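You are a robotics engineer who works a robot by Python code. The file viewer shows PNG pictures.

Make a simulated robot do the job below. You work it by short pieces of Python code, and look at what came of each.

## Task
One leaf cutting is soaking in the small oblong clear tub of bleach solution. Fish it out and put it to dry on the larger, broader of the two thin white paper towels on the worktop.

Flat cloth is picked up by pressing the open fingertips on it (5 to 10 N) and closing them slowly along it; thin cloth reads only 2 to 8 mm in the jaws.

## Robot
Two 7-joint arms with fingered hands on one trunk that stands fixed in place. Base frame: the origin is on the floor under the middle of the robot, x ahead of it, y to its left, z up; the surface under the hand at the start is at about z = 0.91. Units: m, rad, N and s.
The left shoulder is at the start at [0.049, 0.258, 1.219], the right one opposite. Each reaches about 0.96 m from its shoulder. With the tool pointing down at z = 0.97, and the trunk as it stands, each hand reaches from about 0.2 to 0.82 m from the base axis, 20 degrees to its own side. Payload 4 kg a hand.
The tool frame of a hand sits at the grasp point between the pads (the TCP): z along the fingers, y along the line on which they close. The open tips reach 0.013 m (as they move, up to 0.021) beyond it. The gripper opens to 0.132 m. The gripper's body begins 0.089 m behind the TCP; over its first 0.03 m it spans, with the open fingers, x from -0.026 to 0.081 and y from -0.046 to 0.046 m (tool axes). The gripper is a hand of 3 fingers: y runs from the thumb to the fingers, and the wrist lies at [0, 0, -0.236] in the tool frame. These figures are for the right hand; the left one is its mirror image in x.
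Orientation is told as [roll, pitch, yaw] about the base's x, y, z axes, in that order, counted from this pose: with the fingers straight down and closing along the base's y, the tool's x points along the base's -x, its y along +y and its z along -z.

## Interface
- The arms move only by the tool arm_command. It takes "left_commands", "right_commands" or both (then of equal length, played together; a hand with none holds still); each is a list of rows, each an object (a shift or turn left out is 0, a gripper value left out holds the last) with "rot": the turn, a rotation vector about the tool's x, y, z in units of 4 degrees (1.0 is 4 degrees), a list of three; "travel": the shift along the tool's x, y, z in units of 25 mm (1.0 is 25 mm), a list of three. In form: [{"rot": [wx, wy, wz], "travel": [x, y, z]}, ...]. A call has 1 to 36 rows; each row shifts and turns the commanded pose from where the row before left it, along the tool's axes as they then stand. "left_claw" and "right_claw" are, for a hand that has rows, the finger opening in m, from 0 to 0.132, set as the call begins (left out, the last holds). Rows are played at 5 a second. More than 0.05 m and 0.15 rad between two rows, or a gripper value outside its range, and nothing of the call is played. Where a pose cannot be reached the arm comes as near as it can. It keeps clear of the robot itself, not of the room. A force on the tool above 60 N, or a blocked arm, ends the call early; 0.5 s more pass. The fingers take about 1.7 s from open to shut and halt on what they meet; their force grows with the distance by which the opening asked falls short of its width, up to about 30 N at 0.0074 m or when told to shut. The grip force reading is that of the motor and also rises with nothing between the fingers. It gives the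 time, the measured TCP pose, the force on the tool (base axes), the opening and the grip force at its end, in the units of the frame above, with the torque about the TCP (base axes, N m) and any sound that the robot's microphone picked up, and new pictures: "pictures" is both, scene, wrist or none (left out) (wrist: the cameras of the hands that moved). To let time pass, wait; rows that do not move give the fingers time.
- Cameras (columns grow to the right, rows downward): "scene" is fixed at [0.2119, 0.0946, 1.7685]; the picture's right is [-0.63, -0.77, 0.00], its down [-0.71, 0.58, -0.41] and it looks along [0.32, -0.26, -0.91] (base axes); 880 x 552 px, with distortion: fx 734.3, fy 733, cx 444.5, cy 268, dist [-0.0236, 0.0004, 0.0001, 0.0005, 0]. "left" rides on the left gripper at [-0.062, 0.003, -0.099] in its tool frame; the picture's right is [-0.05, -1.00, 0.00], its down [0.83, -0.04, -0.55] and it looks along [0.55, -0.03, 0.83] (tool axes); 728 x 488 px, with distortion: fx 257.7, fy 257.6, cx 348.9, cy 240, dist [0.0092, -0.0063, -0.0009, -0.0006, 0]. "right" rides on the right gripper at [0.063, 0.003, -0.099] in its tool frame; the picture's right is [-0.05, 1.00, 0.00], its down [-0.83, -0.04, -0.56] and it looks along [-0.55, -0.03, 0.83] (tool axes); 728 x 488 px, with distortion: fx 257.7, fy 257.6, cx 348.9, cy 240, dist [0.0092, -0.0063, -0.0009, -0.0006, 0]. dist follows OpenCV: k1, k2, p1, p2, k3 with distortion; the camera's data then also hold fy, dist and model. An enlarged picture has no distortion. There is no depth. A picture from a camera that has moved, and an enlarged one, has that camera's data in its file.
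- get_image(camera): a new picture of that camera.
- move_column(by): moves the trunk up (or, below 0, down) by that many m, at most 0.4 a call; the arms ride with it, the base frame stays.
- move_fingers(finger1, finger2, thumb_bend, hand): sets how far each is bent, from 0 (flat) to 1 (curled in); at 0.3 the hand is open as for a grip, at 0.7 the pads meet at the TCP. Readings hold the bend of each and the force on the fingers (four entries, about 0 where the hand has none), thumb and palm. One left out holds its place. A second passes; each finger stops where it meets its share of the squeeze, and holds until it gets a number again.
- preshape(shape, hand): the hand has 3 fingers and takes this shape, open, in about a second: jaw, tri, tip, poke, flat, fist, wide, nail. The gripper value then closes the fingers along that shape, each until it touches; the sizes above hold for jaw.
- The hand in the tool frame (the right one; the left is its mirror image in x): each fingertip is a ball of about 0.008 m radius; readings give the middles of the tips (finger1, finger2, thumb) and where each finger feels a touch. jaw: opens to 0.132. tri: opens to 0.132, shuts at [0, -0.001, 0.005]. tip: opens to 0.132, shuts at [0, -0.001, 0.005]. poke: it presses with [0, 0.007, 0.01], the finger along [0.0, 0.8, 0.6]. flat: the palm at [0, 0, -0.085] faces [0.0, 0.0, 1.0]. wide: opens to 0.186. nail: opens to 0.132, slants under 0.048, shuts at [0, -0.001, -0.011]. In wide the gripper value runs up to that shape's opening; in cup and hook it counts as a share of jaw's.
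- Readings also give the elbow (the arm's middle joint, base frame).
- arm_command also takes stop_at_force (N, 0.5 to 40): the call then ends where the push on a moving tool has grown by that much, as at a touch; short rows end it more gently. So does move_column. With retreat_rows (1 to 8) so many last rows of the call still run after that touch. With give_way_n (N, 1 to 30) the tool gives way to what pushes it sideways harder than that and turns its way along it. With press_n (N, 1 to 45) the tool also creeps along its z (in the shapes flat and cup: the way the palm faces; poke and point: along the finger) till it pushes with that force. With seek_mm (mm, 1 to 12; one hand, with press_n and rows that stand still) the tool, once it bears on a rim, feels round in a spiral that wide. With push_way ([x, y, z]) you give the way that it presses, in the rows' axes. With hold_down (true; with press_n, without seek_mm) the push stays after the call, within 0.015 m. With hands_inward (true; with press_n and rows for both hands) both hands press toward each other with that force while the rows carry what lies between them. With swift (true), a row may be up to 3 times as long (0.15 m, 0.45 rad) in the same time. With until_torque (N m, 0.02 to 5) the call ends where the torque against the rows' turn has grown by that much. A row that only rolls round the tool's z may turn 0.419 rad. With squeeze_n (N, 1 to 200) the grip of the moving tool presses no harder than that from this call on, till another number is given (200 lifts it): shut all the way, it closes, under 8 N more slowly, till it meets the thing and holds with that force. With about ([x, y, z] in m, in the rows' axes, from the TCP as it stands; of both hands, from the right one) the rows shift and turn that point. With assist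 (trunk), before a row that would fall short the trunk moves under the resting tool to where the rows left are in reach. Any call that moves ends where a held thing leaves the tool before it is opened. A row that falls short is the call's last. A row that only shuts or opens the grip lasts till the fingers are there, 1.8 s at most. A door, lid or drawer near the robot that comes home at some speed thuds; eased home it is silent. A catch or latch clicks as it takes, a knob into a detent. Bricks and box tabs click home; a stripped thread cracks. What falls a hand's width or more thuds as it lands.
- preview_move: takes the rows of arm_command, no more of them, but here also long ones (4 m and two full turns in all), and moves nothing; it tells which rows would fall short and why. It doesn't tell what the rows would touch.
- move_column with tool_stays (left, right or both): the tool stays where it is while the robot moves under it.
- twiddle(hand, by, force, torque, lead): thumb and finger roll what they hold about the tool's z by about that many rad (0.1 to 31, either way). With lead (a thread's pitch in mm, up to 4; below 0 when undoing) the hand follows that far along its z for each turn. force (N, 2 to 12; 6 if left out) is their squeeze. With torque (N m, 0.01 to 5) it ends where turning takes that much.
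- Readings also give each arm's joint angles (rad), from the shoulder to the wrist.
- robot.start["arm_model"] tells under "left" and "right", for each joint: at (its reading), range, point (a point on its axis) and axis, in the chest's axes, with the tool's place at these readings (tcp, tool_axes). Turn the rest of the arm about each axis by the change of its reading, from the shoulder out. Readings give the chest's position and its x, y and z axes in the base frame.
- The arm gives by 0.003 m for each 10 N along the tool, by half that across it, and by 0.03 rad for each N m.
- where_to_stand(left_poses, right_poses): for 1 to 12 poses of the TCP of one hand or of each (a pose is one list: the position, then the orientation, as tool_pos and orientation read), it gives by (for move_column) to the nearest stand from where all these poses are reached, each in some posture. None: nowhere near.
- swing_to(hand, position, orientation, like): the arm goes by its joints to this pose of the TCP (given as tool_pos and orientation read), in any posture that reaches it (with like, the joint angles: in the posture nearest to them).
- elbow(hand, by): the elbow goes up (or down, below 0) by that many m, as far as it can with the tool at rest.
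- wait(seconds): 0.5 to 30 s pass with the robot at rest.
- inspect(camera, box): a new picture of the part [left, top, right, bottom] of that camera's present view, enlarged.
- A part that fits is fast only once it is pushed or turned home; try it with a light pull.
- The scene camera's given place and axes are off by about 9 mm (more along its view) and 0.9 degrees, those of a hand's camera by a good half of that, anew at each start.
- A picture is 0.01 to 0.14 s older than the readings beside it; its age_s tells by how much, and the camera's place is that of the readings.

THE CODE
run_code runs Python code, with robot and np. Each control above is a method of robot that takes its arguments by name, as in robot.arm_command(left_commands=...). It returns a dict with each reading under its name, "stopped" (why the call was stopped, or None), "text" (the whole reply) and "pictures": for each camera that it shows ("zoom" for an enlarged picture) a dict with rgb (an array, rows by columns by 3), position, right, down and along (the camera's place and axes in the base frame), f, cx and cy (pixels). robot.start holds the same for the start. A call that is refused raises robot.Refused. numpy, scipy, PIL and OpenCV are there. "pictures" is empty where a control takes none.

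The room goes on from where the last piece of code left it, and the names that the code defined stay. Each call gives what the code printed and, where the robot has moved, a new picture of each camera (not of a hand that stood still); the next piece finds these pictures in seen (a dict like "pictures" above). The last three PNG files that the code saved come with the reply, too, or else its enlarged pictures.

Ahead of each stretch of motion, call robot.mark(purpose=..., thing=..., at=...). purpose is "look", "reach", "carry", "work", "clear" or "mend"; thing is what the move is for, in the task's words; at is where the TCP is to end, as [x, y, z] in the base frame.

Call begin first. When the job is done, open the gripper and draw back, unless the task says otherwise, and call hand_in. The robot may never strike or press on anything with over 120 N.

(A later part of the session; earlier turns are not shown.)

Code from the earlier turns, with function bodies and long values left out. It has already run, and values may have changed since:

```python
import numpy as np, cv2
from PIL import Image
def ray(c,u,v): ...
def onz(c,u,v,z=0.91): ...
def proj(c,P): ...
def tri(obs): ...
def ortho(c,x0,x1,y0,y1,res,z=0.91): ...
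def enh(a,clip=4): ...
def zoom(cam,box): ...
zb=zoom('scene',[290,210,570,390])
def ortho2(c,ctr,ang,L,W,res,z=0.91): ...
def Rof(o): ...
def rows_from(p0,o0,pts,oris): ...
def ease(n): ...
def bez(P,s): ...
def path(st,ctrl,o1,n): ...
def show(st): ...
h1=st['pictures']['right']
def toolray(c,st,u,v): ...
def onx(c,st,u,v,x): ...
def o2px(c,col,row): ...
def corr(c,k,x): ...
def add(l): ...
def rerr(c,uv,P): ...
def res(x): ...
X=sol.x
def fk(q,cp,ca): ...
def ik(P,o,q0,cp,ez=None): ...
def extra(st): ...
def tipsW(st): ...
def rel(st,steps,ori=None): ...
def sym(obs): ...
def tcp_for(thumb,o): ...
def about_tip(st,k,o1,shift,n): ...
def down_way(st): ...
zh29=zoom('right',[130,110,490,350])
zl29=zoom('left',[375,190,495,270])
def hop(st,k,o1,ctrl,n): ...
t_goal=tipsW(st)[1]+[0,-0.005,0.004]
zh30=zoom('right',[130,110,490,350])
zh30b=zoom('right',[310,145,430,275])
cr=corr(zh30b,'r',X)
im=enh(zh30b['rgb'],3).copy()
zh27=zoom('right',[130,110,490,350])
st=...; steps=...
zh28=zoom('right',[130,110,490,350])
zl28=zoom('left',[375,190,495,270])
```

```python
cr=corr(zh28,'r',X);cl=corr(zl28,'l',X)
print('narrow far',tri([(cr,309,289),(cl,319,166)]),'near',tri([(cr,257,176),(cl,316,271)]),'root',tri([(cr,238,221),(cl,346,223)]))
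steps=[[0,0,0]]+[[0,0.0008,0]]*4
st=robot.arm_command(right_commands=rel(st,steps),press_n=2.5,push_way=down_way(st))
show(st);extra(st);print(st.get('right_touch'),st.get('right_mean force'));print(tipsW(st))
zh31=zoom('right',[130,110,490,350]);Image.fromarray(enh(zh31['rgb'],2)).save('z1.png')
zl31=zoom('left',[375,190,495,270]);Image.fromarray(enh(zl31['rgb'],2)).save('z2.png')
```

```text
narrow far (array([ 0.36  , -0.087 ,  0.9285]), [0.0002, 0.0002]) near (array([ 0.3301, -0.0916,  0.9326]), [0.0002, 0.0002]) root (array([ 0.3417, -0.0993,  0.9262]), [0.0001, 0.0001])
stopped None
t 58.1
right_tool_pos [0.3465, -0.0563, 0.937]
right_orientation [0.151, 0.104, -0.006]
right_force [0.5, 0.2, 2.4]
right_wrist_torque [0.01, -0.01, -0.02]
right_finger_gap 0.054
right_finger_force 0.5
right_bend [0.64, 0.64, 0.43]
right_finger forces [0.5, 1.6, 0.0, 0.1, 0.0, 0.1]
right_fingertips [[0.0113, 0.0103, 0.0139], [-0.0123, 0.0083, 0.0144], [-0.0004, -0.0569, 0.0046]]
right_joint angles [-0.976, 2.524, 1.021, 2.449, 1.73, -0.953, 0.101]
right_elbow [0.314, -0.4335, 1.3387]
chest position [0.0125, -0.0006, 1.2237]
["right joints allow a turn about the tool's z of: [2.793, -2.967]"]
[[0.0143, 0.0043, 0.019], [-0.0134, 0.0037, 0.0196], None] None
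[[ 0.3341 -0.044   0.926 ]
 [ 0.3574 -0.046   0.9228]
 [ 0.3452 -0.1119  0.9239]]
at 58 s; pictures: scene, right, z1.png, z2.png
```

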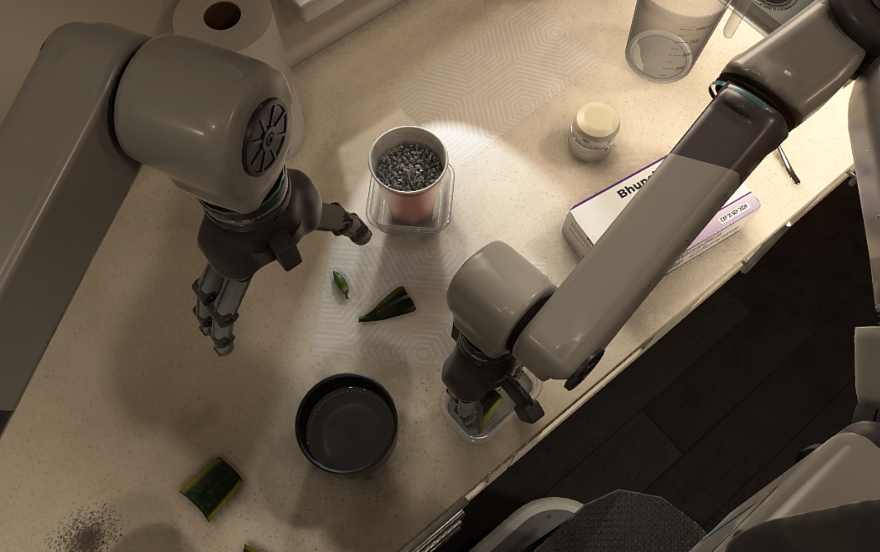

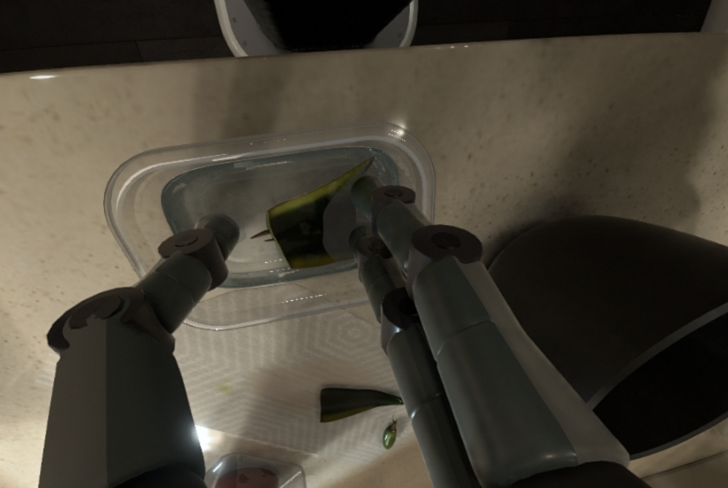

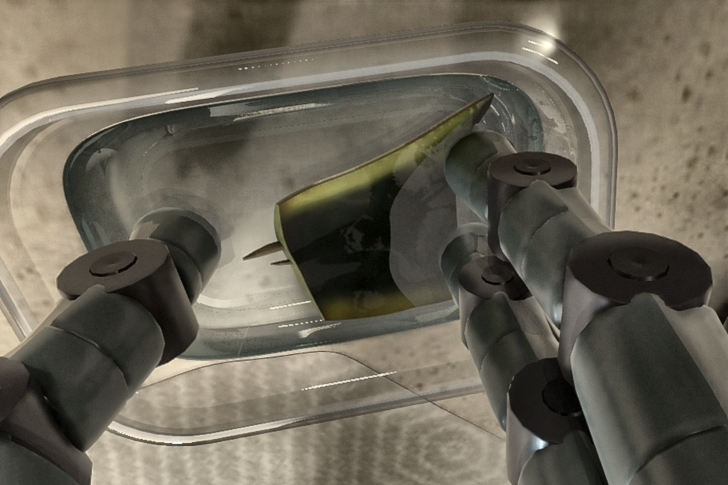

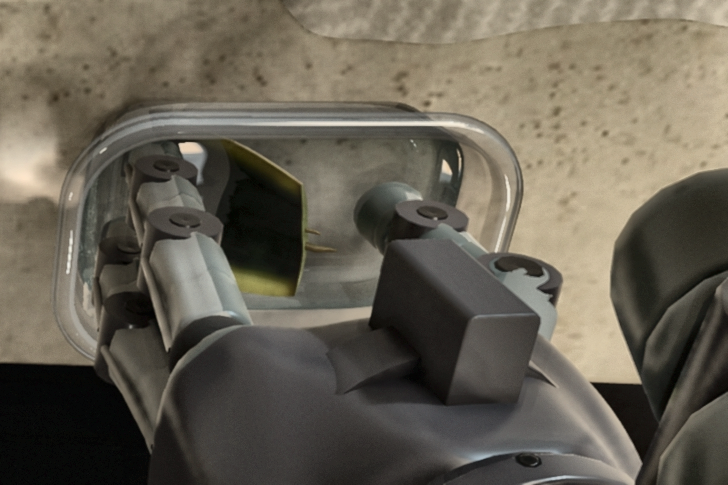

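```python
cr=corr(zh31,'r',X);cl=corr(zl31,'l',X)
print('narrow far',tri([(cr,324,319),(cl,304,185)]),'near',tri([(cr,277,204),(cl,297,293)]),'root',tri([(cr,242,259),(cl,336,251)]))
robot.mark(purpose='reach',thing='leaf cutting in the tub of bleach solution',at=[0.346,-0.056,0.937])
st=robot.move_fingers(thumb_bend=0.59,hand='right')
show(st);extra(st);print(st.get('right_touch'),st.get('right_mean force'));print(tipsW(st))
zh32=zoom('right',[130,110,490,350]);Image.fromarray(enh(zh32['rgb'],2)).save('z1.png')
zl32=zoom('left',[375,190,495,270]);Image.fromarray(enh(zl32['rgb'],2)).save('z2.png')
```

```text
narrow far (array([ 0.3595, -0.0803,  0.9382]), [0.0004, 0.0004]) near (array([ 0.33  , -0.0833,  0.9438]), [0.0004, 0.0004]) root (array([ 0.3415, -0.0925,  0.9406]), [0.0001, 0.0001])
stopped None
t 59.4
right_tool_pos [0.3465, -0.0562, 0.9369]
right_orientation [0.151, 0.104, -0.006]
right_force [-0.9, 1.2, 2.0]
right_wrist_torque [-0.02, 0.0, 0.03]
right_finger_gap 0.0336
right_finger_force 1.0
right_bend [0.64, 0.64, 0.43]
right_finger forces [0.4, 1.4, 0.0, 0.0, 0.0, 0.0]
right_fingertips [[0.0113, 0.0103, 0.0139], [-0.0123, 0.0083, 0.0144], [-0.0005, -0.0361, 0.0051]]
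right_joint angles [-0.976, 2.524, 1.021, 2.449, 1.73, -0.953, 0.101]
right_elbow [0.314, -0.4335, 1.3387]
chest position [0.0125, -0.0005, 1.2236]
[]
[[0.014, 0.0045, 0.0191], [-0.0132, 0.0029, 0.019], None] [-0.04, 0.17, 2.15]
[[ 0.3341 -0.0439  0.9259]
 [ 0.3574 -0.0459  0.9227]
 [ 0.3457 -0.0911  0.9264]]
at 59 s; pictures: scene, right, z1.png, z2.png
```

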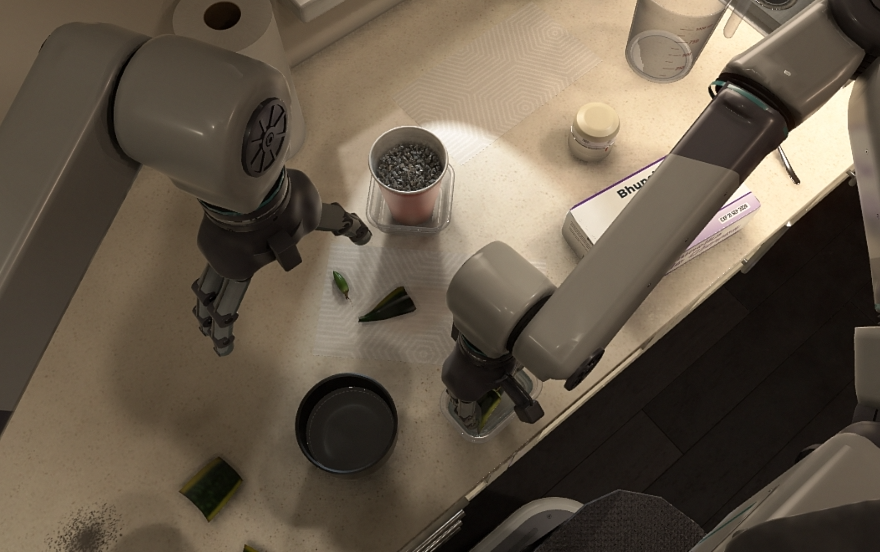

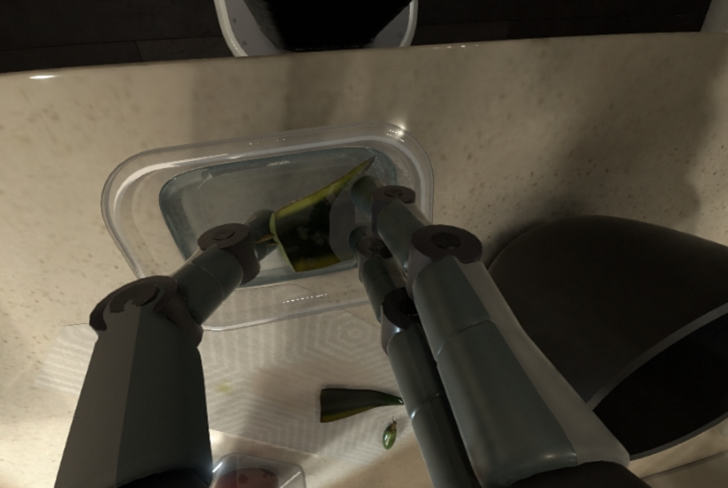

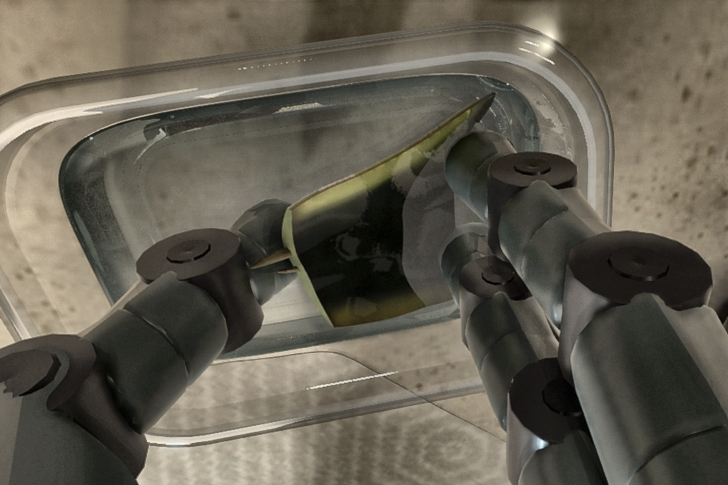

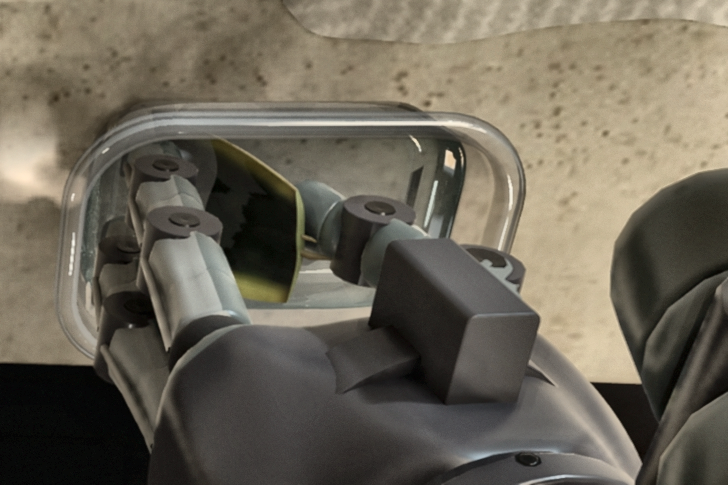

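```python
st=robot.move_fingers(thumb_bend=0.74,hand='right')
print(st['stopped'],st['right_force'],st['right_finger forces'],st['right_fingertips'])
st=robot.wait(seconds=0.6)
show(st);extra(st);print(st.get('right_touch'),st.get('right_mean force'));print(tipsW(st))
zh33=zoom('right',[190,110,490,310]);Image.fromarray(enh(zh33['rgb'],2)).save('z1.png')
zl33=zoom('left',[375,190,495,270]);Image.fromarray(enh(zl33['rgb'],2)).save('z2.png')
```

```text
None [-0.4, -0.8, 0.1] [0.0, 0.3, 0.0, 0.0, 0.2, 0.0] [[0.0113, 0.0103, 0.0139], [-0.0123, 0.0083, 0.0144], [0.0, -0.0158, 0.0023]]
stopped None
t 61.5
right_tool_pos [0.3449, -0.0554, 0.9367]
right_orientation [0.15, 0.106, -0.006]
right_force [1.5, -0.5, 1.5]
right_wrist_torque [0.03, 0.01, 0.03]
right_finger_gap 0.0129
right_finger_force 1.1
right_bend [0.64, 0.64, 0.68]
right_finger forces [0.4, 0.7, 0.0, 0.1, 1.1, 0.0]
right_fingertips [[0.0113, 0.0103, 0.0139], [-0.0117, 0.0089, 0.014], [0.0002, -0.0132, 0.0039]]
right_joint angles [-0.977, 2.524, 1.019, 2.449, 1.728, -0.953, 0.103]
right_elbow [0.314, -0.4335, 1.3387]
chest position [0.0126, -0.0006, 1.2236]
[]
[None, [-0.0133, 0.0022, 0.0156], [-0.0002, -0.0045, 0.0023]] [-0.09, -0.23, 0.42]
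[[ 0.3324 -0.0431  0.9258]
 [ 0.3553 -0.0446  0.923 ]
 [ 0.344  -0.0679  0.9309]]
at 61 s; pictures: scene, right, z1.png, z2.png
```

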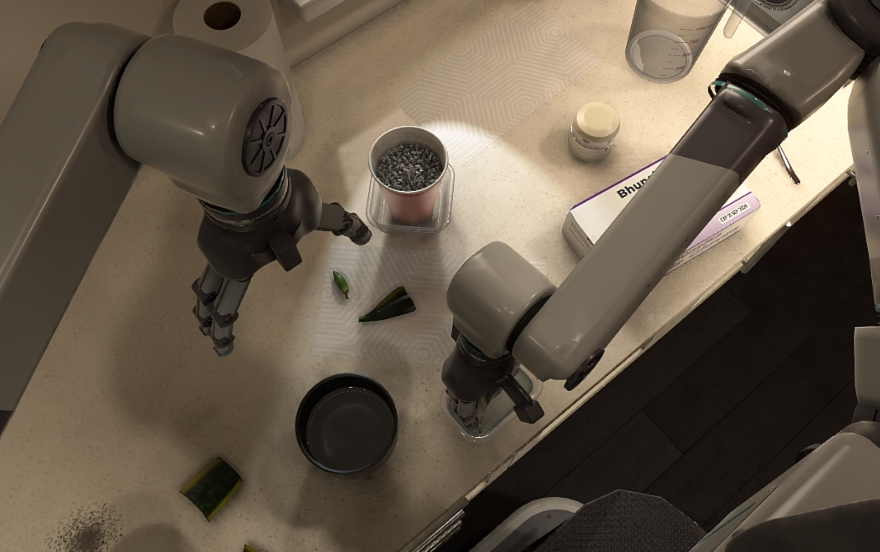

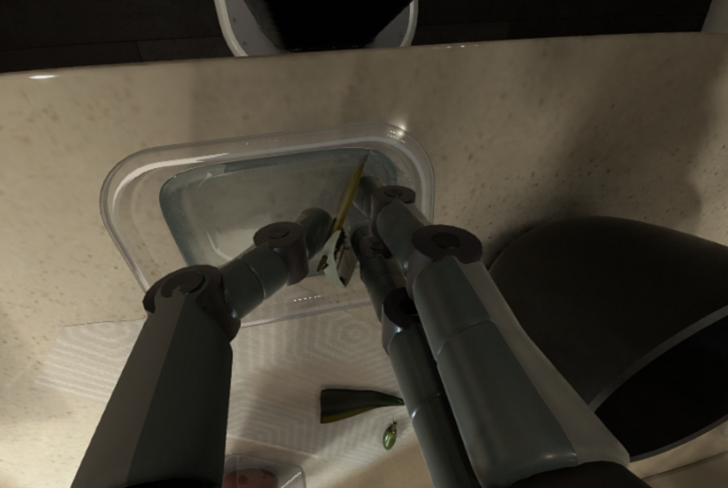

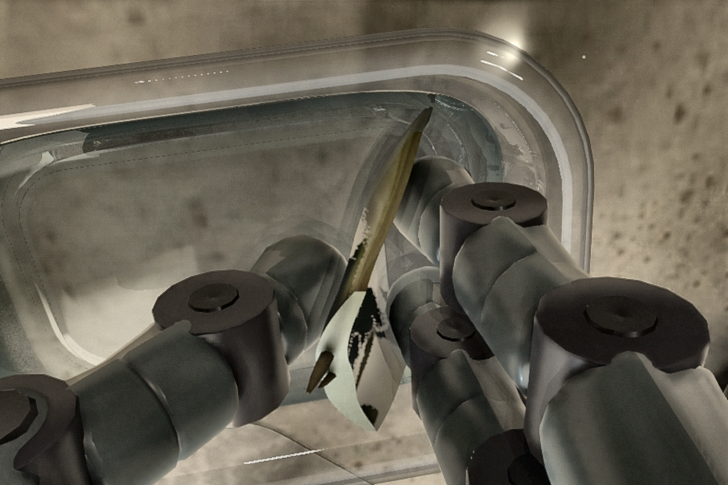

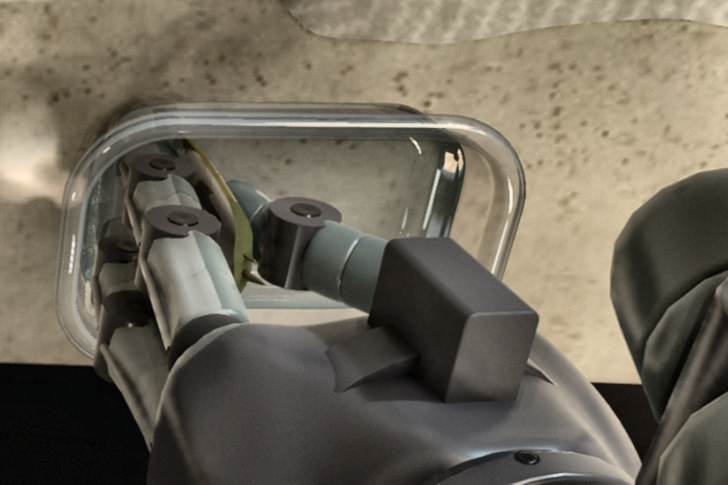

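```python
st=robot.wait(seconds=0.8)
show(st);extra(st);print(st.get('right_touch'),st.get('right_mean force'));print(tipsW(st))
zh34=zoom('right',[270,130,450,310]);Image.fromarray(enh(zh34['rgb'],2)).save('z1.png')
zl34=zoom('left',[385,200,455,250]);Image.fromarray(enh(zl34['rgb'],2)).save('z2.png')
zs34=zoom('scene',[430,360,540,445]);Image.fromarray(enh(zs34['rgb'],3)).save('z3.png')
```

```text
stopped None
t 62.3
right_tool_pos [0.345, -0.0554, 0.9367]
right_orientation [0.151, 0.104, -0.006]
right_force [-0.1, 0.4, 0.9]
right_wrist_torque [-0.03, -0.01, 0.01]
right_finger_gap 0.0121
right_finger_force 1.2
right_bend [0.64, 0.64, 0.68]
right_finger forces [0.7, 0.7, 0.0, 0.0, 1.4, 0.0]
right_fingertips [[0.0122, 0.0108, 0.0144], [-0.0123, 0.0082, 0.0137], [-0.0004, -0.0109, 0.0039]]
right_joint angles [-0.977, 2.524, 1.019, 2.449, 1.728, -0.953, 0.103]
right_elbow [0.314, -0.4335, 1.3387]
chest position [0.0126, -0.0006, 1.2236]
[]
[[0.0151, 0.0048, 0.0132], [-0.0128, 0.0016, 0.012], [0.0007, -0.0034, 0.0053]] [-0.11, -0.08, 0.49]
[[ 0.3316 -0.0425  0.9254]
 [ 0.356  -0.0453  0.9232]
 [ 0.3448 -0.0656  0.9312]]
at 62 s; pictures: scene, z1.png, z2.png, z3.png
```

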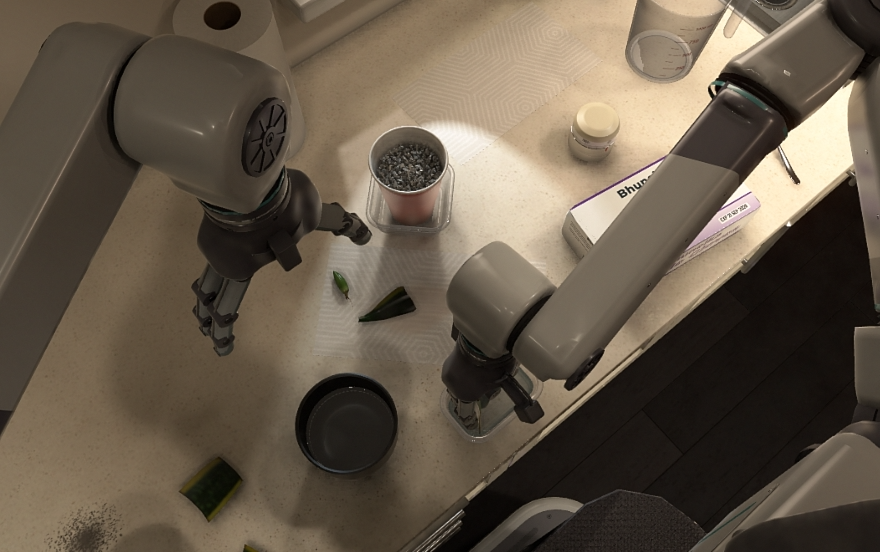

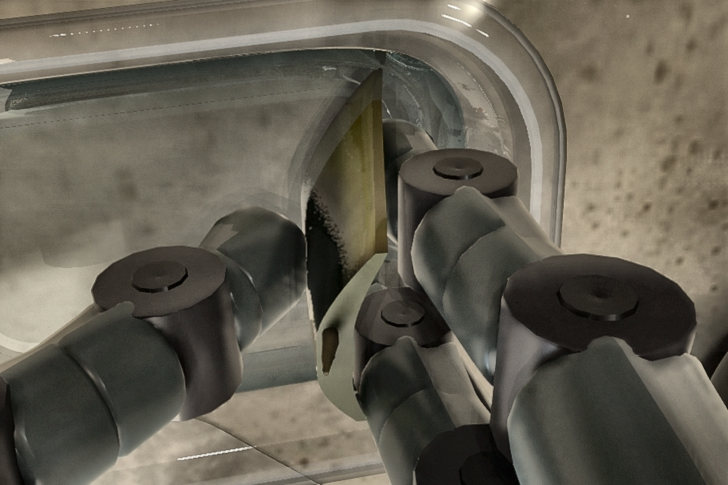

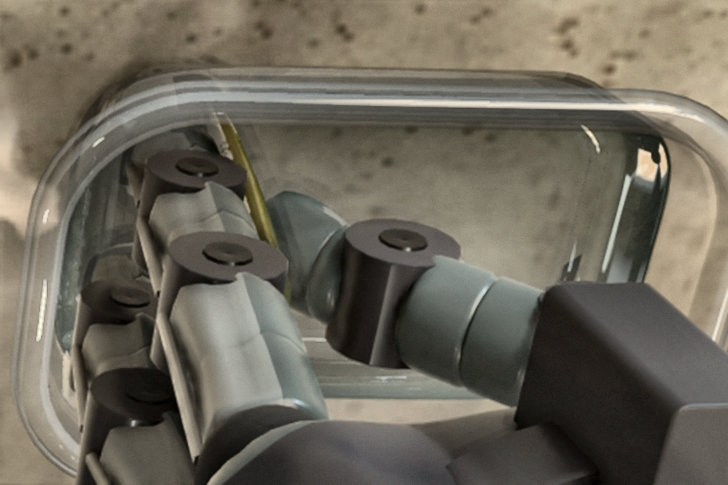

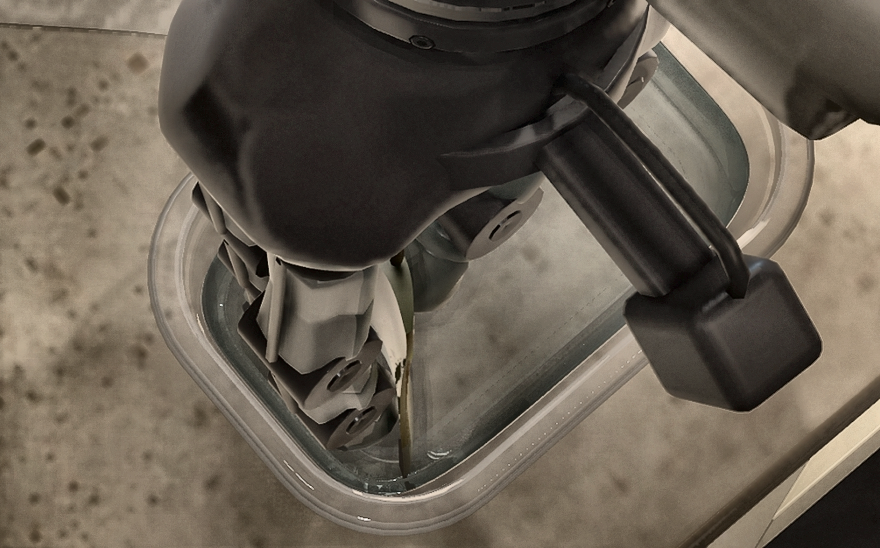

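```python
robot.mark(purpose='carry',thing='leaf cutting',at=[0.346,-0.060,0.989])
ss=np.r_[0,ease(11)];P=[bez([[0,0,0],[0,0,0.02],[0.001,-0.005,0.052]],s) for s in ss]
steps=list(np.diff(P,axis=0))+[[0,0,0]]*5
st=robot.arm_command(right_commands=rel(st,steps))
show(st);extra(st);print(st.get('right_touch'),st.get('right_mean force'));print(tipsW(st))
zh35=zoom('right',[270,130,450,310]);Image.fromarray(enh(zh35['rgb'],2)).save('z1.png')
zl35=zoom('left',[365,190,500,280]);Image.fromarray(enh(zl35['rgb'],2)).save('z2.png')
zs35=zoom('scene',[410,340,560,450]);Image.fromarray(enh(zs35['rgb'],3)).save('z3.png')
```

```text
stopped None
t 65.6
right_tool_pos [0.3464, -0.0599, 0.9876]
right_orientation [0.15, 0.106, -0.006]
right_force [-0.5, 0.3, -0.2]
right_wrist_torque [-0.02, 0.02, -0.01]
right_finger_gap 0.0117
right_finger_force 0.8
right_bend [0.64, 0.64, 0.69]
right_finger forces [0.4, 0.7, 0.0, 0.0, 1.0, 0.1]
right_fingertips [[0.0122, 0.0108, 0.0144], [-0.0123, 0.0082, 0.0137], [-0.0004, -0.0109, 0.0039]]
right_joint angles [-0.887, 2.471, 1.117, 2.457, 1.906, -1.037, 0.037]
right_elbow [0.2956, -0.4445, 1.359]
chest position [0.0126, -0.0006, 1.2236]
["right joints allow a turn about the tool's z of: [2.967, -2.967]"]
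[[0.0164, 0.0051, 0.0134], [-0.0132, 0.0008, 0.013], [-0.0006, -0.0029, 0.0055]] [0.28, -0.15, -0.08]
[[ 0.333  -0.047   0.9763]
 [ 0.3574 -0.0498  0.974 ]
 [ 0.3462 -0.0701  0.9821]]
at 66 s; pictures: scene, right, z1.png, z2.png, z3.png
```

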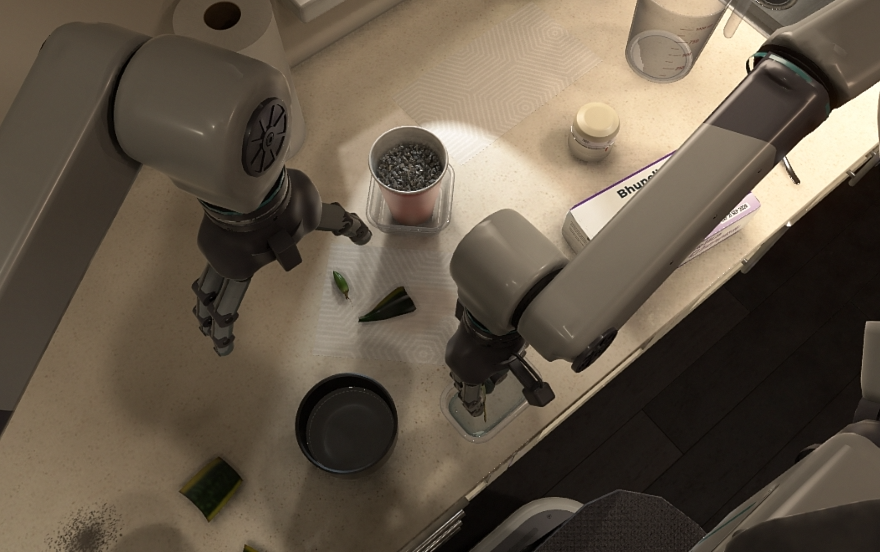

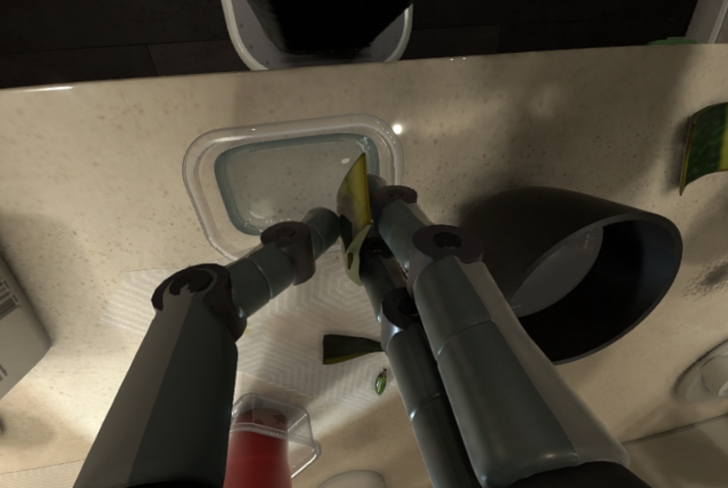

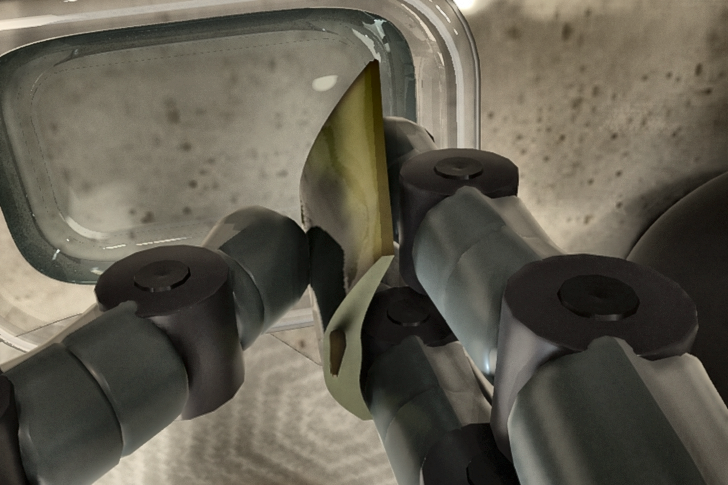

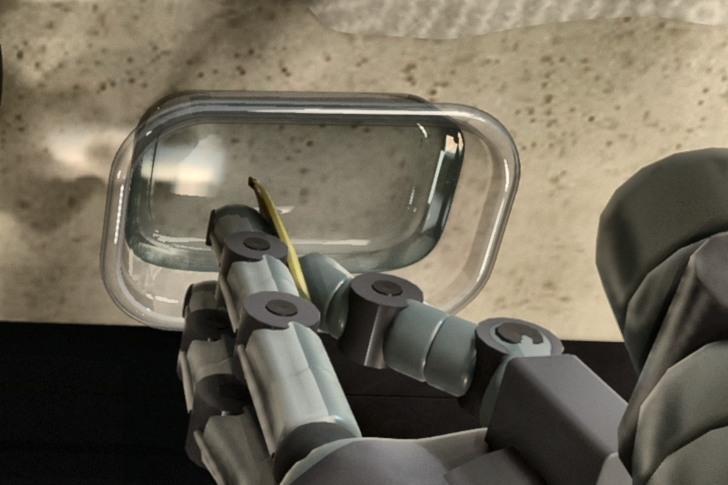

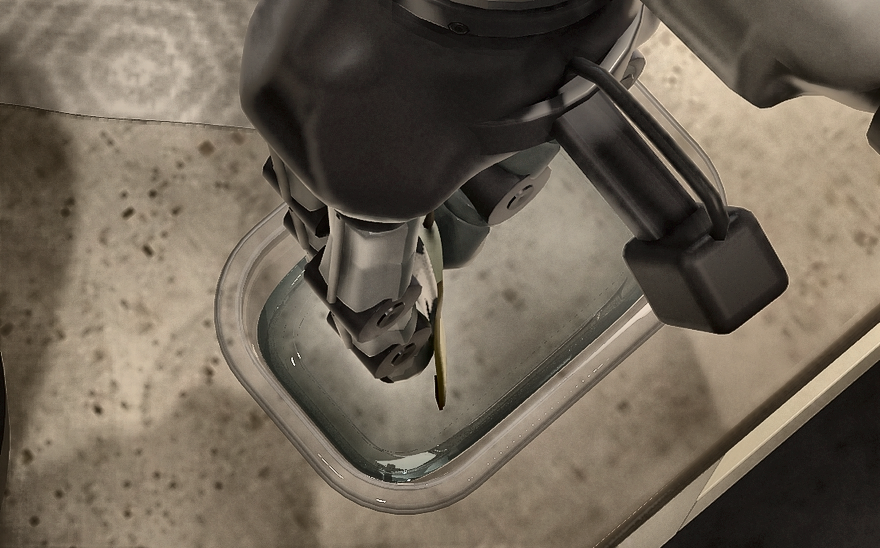

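```python
za=zoom('right',[560,230,728,488]);Image.fromarray(enh(za['rgb'],2)).save('z1.png')
imgs=[ortho(corr(h,'r',X),0.25,1.0,-0.75,0.75,0.0015) for h in (h1,seen['right'])]
Image.fromarray(enh(np.vstack(imgs),2)).save('z2.png')
cs_=corr(zb,'s',X)
TA=np.array([onz(cs_,*p,0.9104) for p in [(137,100),(793,153),(790,280),(722,328),(652,400),(560,480),(85,440)]]);print(TA)
print('tip cutting',[onz(cs_,*p,0.915) for p in [(222,335),(360,232),(398,300)]])
poly=TA[:,:2].astype(np.float32).copy()
for P in [(0.44,-0.13),(0.445,-0.14),(0.45,-0.15),(0.45,-0.13),(0.44,-0.16)]:
    print(P,cv2.pointPolygonTest(poly*1000,(P[0]*1000,P[1]*1000),True))
cr=corr(zh35,'r',X);cl=corr(zl35,'l',X);csn=corr(zs35,'s',X)
print('near wide',tri([(cr,375,61),(csn,442,409)]))
print('far wide',onx(cl,st,251,178,-0.021))
print('near wide tool',onx(cr,st,375,61,0.028),'near narrow',onx(cr,st,394,256,0.018),'far narrow',onx(cr,st,370,418,-0.012),'root',onx(cr,st,333,375,0.004))
```

```text
[[ 0.632  -0.0502  0.9104]
 [ 0.4358 -0.2523  0.9104]
 [ 0.3937 -0.2122  0.9104]
 [ 0.3956 -0.1763  0.9104]
 [ 0.3902 -0.1337  0.9104]
 [ 0.3881 -0.0833  0.9104]
 [ 0.5211  0.0543  0.9104]]
tip cutting [array([ 0.5209, -0.0144,  0.915 ]), array([ 0.5214, -0.086 ,  0.915 ]), array([ 0.4877, -0.0796,  0.915 ])]
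(0.44, -0.13) 49.82414995767123
(0.445, -0.14) 53.54128970318636
(0.45, -0.15) 57.25842944870149
(0.45, -0.13) 59.746468981982424
(0.44, -0.16) 46.092090657749836
near wide (array([ 0.3189, -0.0452,  0.9675]), [0.0011, 0.0011])
far wide [-0.021   0.0004  0.0302]
near wide tool [0.028  0.0103 0.0108] near narrow [ 0.018   0.0102 -0.0307] far narrow [-0.012   0.0072 -0.0247] root [ 0.004   0.0028 -0.034 ]
at 66 s; pictures: z1.png, z2.png
```

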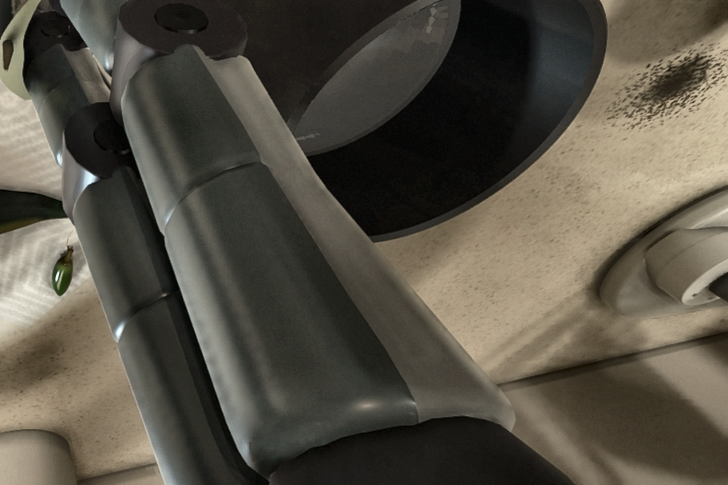

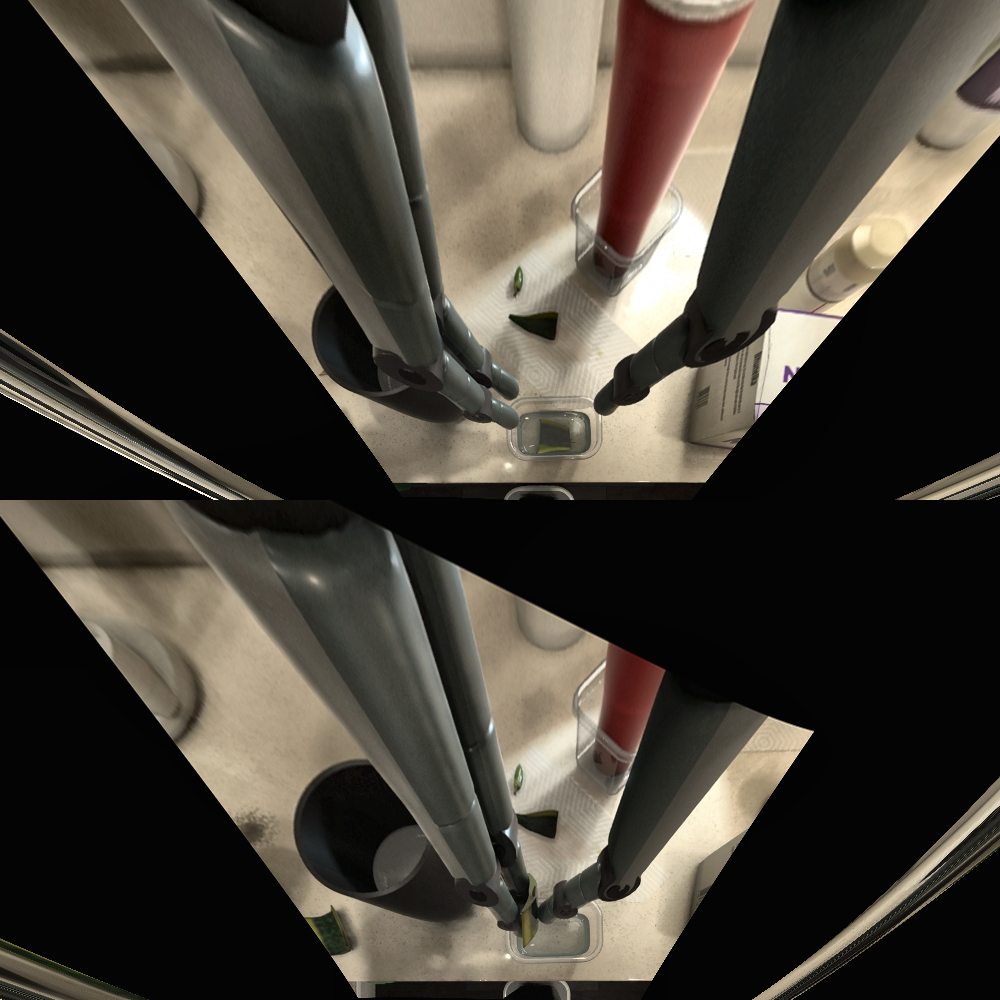

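```python
robot.mark(purpose='carry',thing='leaf cutting onto the larger, broader paper towel',at=[0.453,-0.134,0.936])
ori=[0.165,0.104,-0.006]
rows=path(st,[[0.44,-0.125,0.995],[0.453,-0.134,0.988],[0.453,-0.134,0.944]],ori,14)
print(robot.preview_move(right_commands=rows)['text'])
st=robot.arm_command(right_commands=rows)
show(st);extra(st);print(st.get('right_touch'));print(tipsW(st))
zh36=zoom('right',[230,110,490,310]);Image.fromarray(enh(zh36['rgb'],2)).save('z1.png')
zl36=zoom('left',[420,110,560,210]);Image.fromarray(enh(zl36['rgb'],2)).save('z2.png')
```

```text
every row is in reach
right fingertips at the last pose, as now bent (base frame): [[0.44, -0.121, 0.935], [0.464, -0.124, 0.932], [0.453, -0.144, 0.94]]
stopped None
t 68.9
right_tool_pos [0.4533, -0.1351, 0.9479]
right_orientation [0.162, 0.102, -0.004]
right_force [-0.7, 0.0, -0.1]
right_wrist_torque [-0.01, 0.02, -0.01]
right_finger_gap 0.0117
right_finger_force 1.5
right_bend [0.64, 0.64, 0.69]
right_finger forces [0.5, 0.6, 0.0, 0.0, 1.0, 0.1]
right_fingertips [[0.0122, 0.0108, 0.0144], [-0.0123, 0.0082, 0.0137], [-0.0004, -0.0109, 0.0039]]
right_joint angles [-0.956, 2.379, 0.962, 2.201, 1.885, -1.045, -0.333]
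right_elbow [0.2869, -0.4746, 1.332]
chest position [0.012, 0.0006, 1.2245]
["right joints allow a turn about the tool's z of: [3.316, -2.618]"]
[[0.0151, 0.0052, 0.0132], [-0.0128, 0.0015, 0.0119], [0.0001, -0.003, 0.0046]]
[[ 0.4399 -0.1221  0.9367]
 [ 0.4643 -0.1248  0.9345]
 [ 0.4531 -0.1452  0.9423]]
at 69 s; pictures: scene, right, z1.png, z2.png
```

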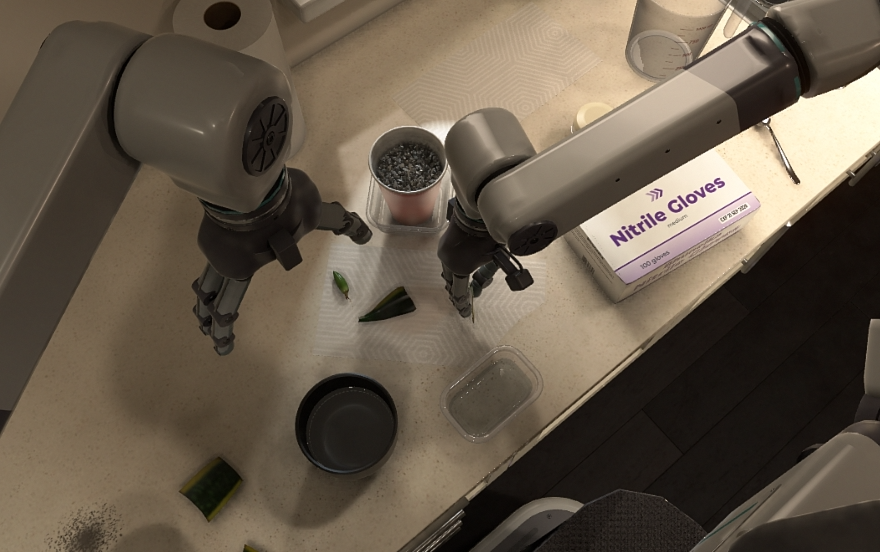

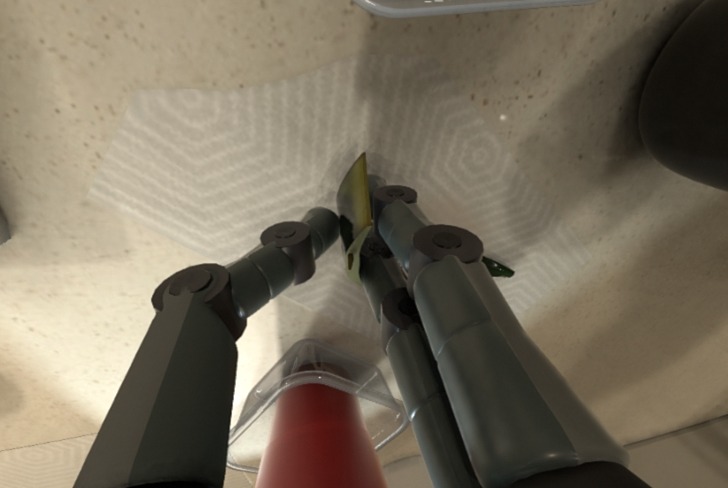

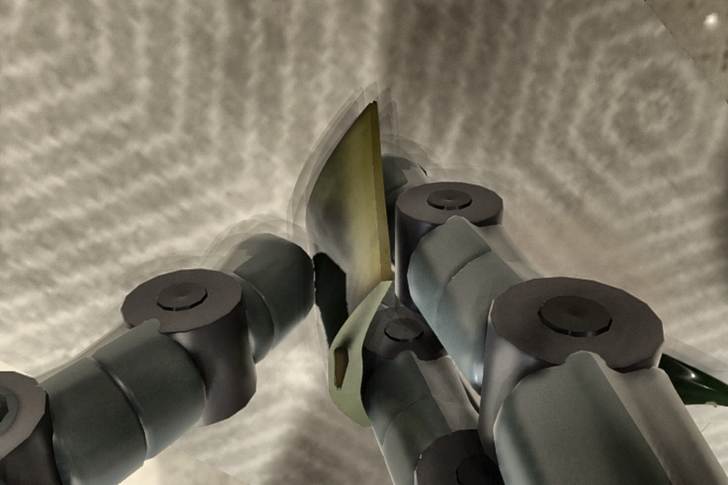

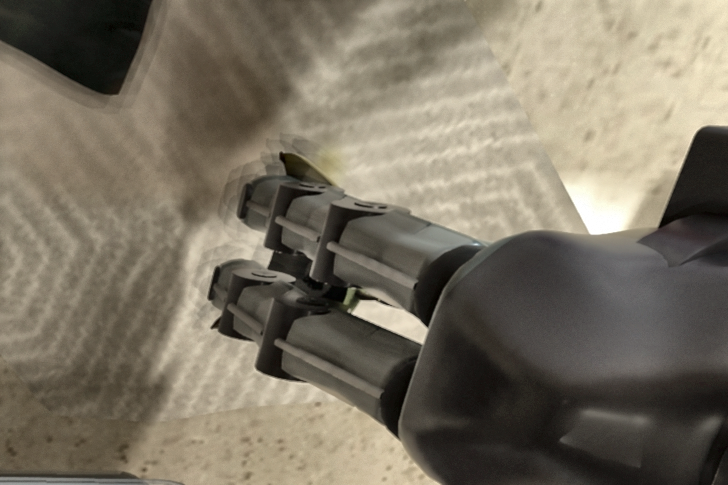

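```python
steps=[[0,0,-0.003],[0,0,-0.003],[0,0,-0.0025],[0,0,-0.0015],[0,0,-0.001],[0,0,-0.0007],[0,0,-0.0006]]
st=robot.arm_command(right_commands=rel(st,steps),stop_at_force=1.5)
show(st);extra(st);print(st.get('right_touch'));print(tipsW(st))
zh37=zoom('right',[230,110,490,310]);Image.fromarray(enh(zh37['rgb'],2)).save('z1.png')
zl37=zoom('left',[420,110,560,210]);Image.fromarray(enh(zl37['rgb'],2)).save('z2.png')
zs37=zoom('scene',[410,260,530,340]);Image.fromarray(enh(zs37['rgb'],2)).save('z3.png')
```

```text
stopped None
t 70.6
right_tool_pos [0.4538, -0.1349, 0.9351]
right_orientation [0.162, 0.102, -0.004]
right_force [0.4, 0.0, 0.3]
right_wrist_torque [0.04, 0.01, -0.03]
right_finger_gap 0.0117
right_finger_force 1.3
right_bend [0.64, 0.64, 0.69]
right_finger forces [0.5, 0.6, 0.0, 0.1, 1.0, 0.0]
right_fingertips [[0.0122, 0.0108, 0.0144], [-0.0123, 0.0082, 0.0137], [-0.0004, -0.0109, 0.0039]]
right_joint angles [-0.974, 2.388, 0.944, 2.197, 1.859, -1.023, -0.326]
right_elbow [0.2926, -0.4727, 1.3281]
chest position [0.0133, 0.0008, 1.2244]
["right joints allow a turn about the tool's z of: [3.316, -2.618]"]
[[0.0157, 0.0055, 0.0125], [-0.0132, 0.0013, 0.0132], [0.0012, -0.0036, 0.0049]]
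[[ 0.4404 -0.1219  0.9239]
 [ 0.4648 -0.1246  0.9217]
 [ 0.4536 -0.145   0.9295]]
at 71 s; pictures: scene, right, z1.png, z2.png, z3.png
```

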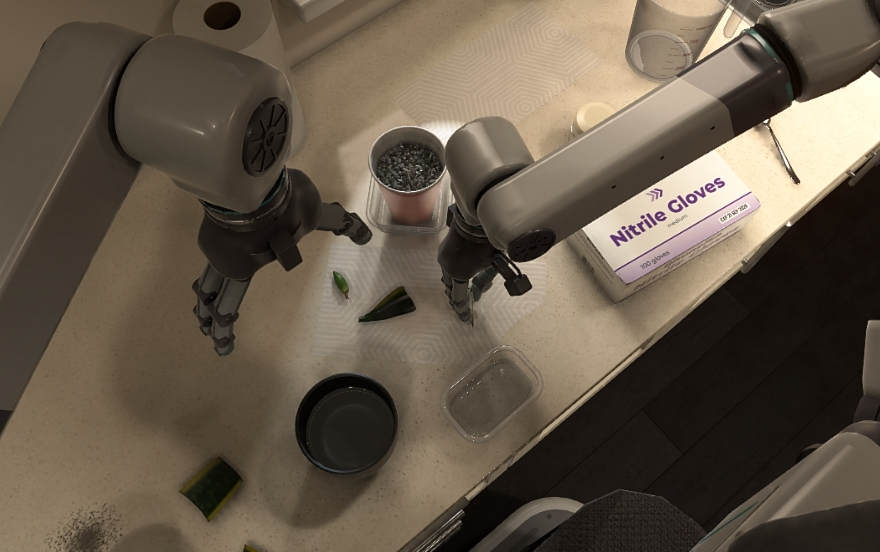

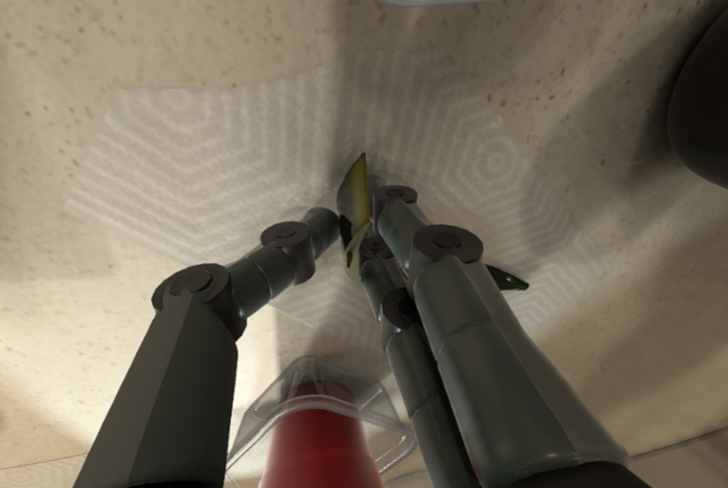

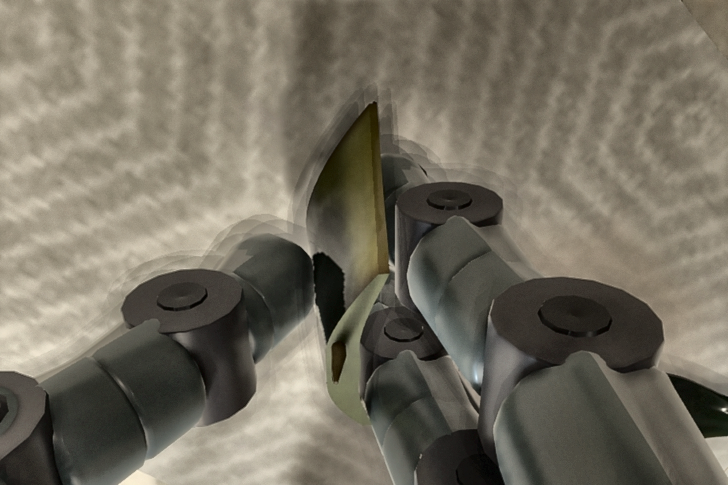

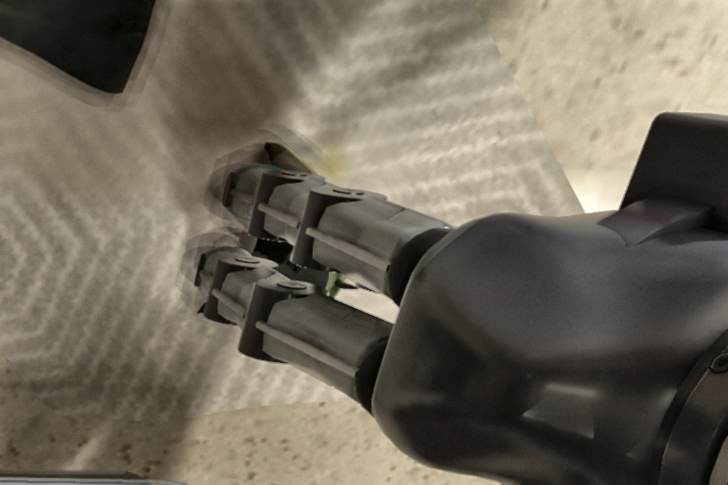

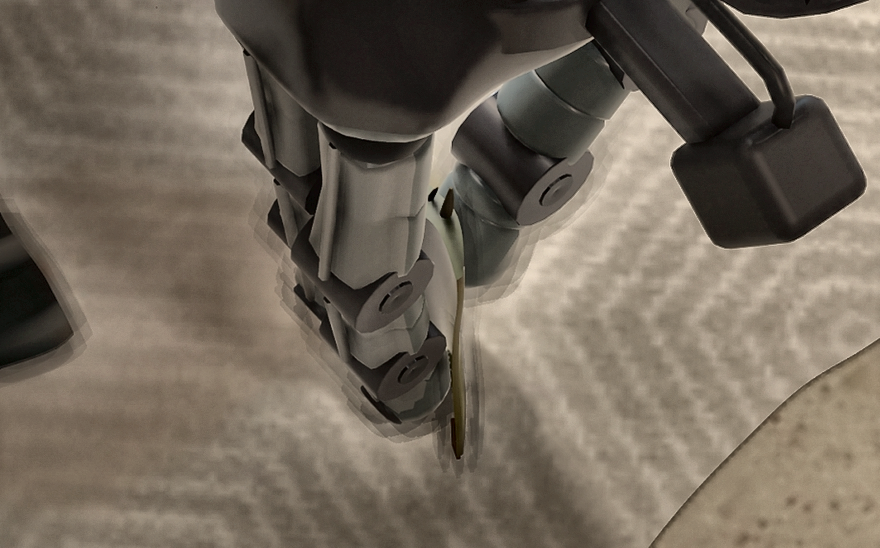

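```python
robot.mark(purpose='clear',thing='leaf cutting on the paper towel',at=[0.454,-0.135,0.935])
st=robot.move_fingers(thumb_bend=0.46,hand='right')
print(st['stopped'],st['right_force'],st['right_finger forces'],st['right_fingertips'])
st=robot.wait(seconds=0.8)
show(st);extra(st);print(st.get('right_touch'),st.get('right_mean force'));print(tipsW(st))
zh38=zoom('right',[170,110,490,324]);Image.fromarray(enh(zh38['rgb'],2)).save('z1.png')
zs38=zoom('scene',[410,260,530,340]);Image.fromarray(enh(zs38['rgb'],2)).save('z3.png')
```

```text
None [0.9, 0.1, -0.9] [0.0, 0.0, 0.0, 0.1, 0.0, 0.0] [[0.0122, 0.0108, 0.0144], [-0.0127, 0.0029, 0.0136], [0.0, -0.0236, 0.0064]]
stopped None
t 72.7
right_tool_pos [0.454, -0.1348, 0.935]
right_orientation [0.162, 0.102, -0.004]
right_force [0.5, 0.7, -0.1]
right_wrist_torque [0.03, -0.02, -0.02]
right_finger_gap 0.032
right_finger_force 0.1
right_bend [0.63, 0.66, 0.43]
right_finger forces [0.1, 0.0, 0.0, 0.0, 0.0, 0.1]
right_fingertips [[0.0122, 0.0108, 0.0144], [-0.0127, 0.0029, 0.0136], [0.0001, -0.033, 0.005]]
right_joint angles [-0.976, 2.388, 0.944, 2.197, 1.861, -1.023, -0.326]
right_elbow [0.2926, -0.4727, 1.3281]
chest position [0.0134, 0.0008, 1.2244]
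[]
None [-0.11, 0.22, -0.07]
[[ 0.4406 -0.1218  0.9238]
 [ 0.4653 -0.1298  0.9208]
 [ 0.4527 -0.1666  0.9248]]
at 73 s; pictures: scene, right, z1.png, z3.png
```

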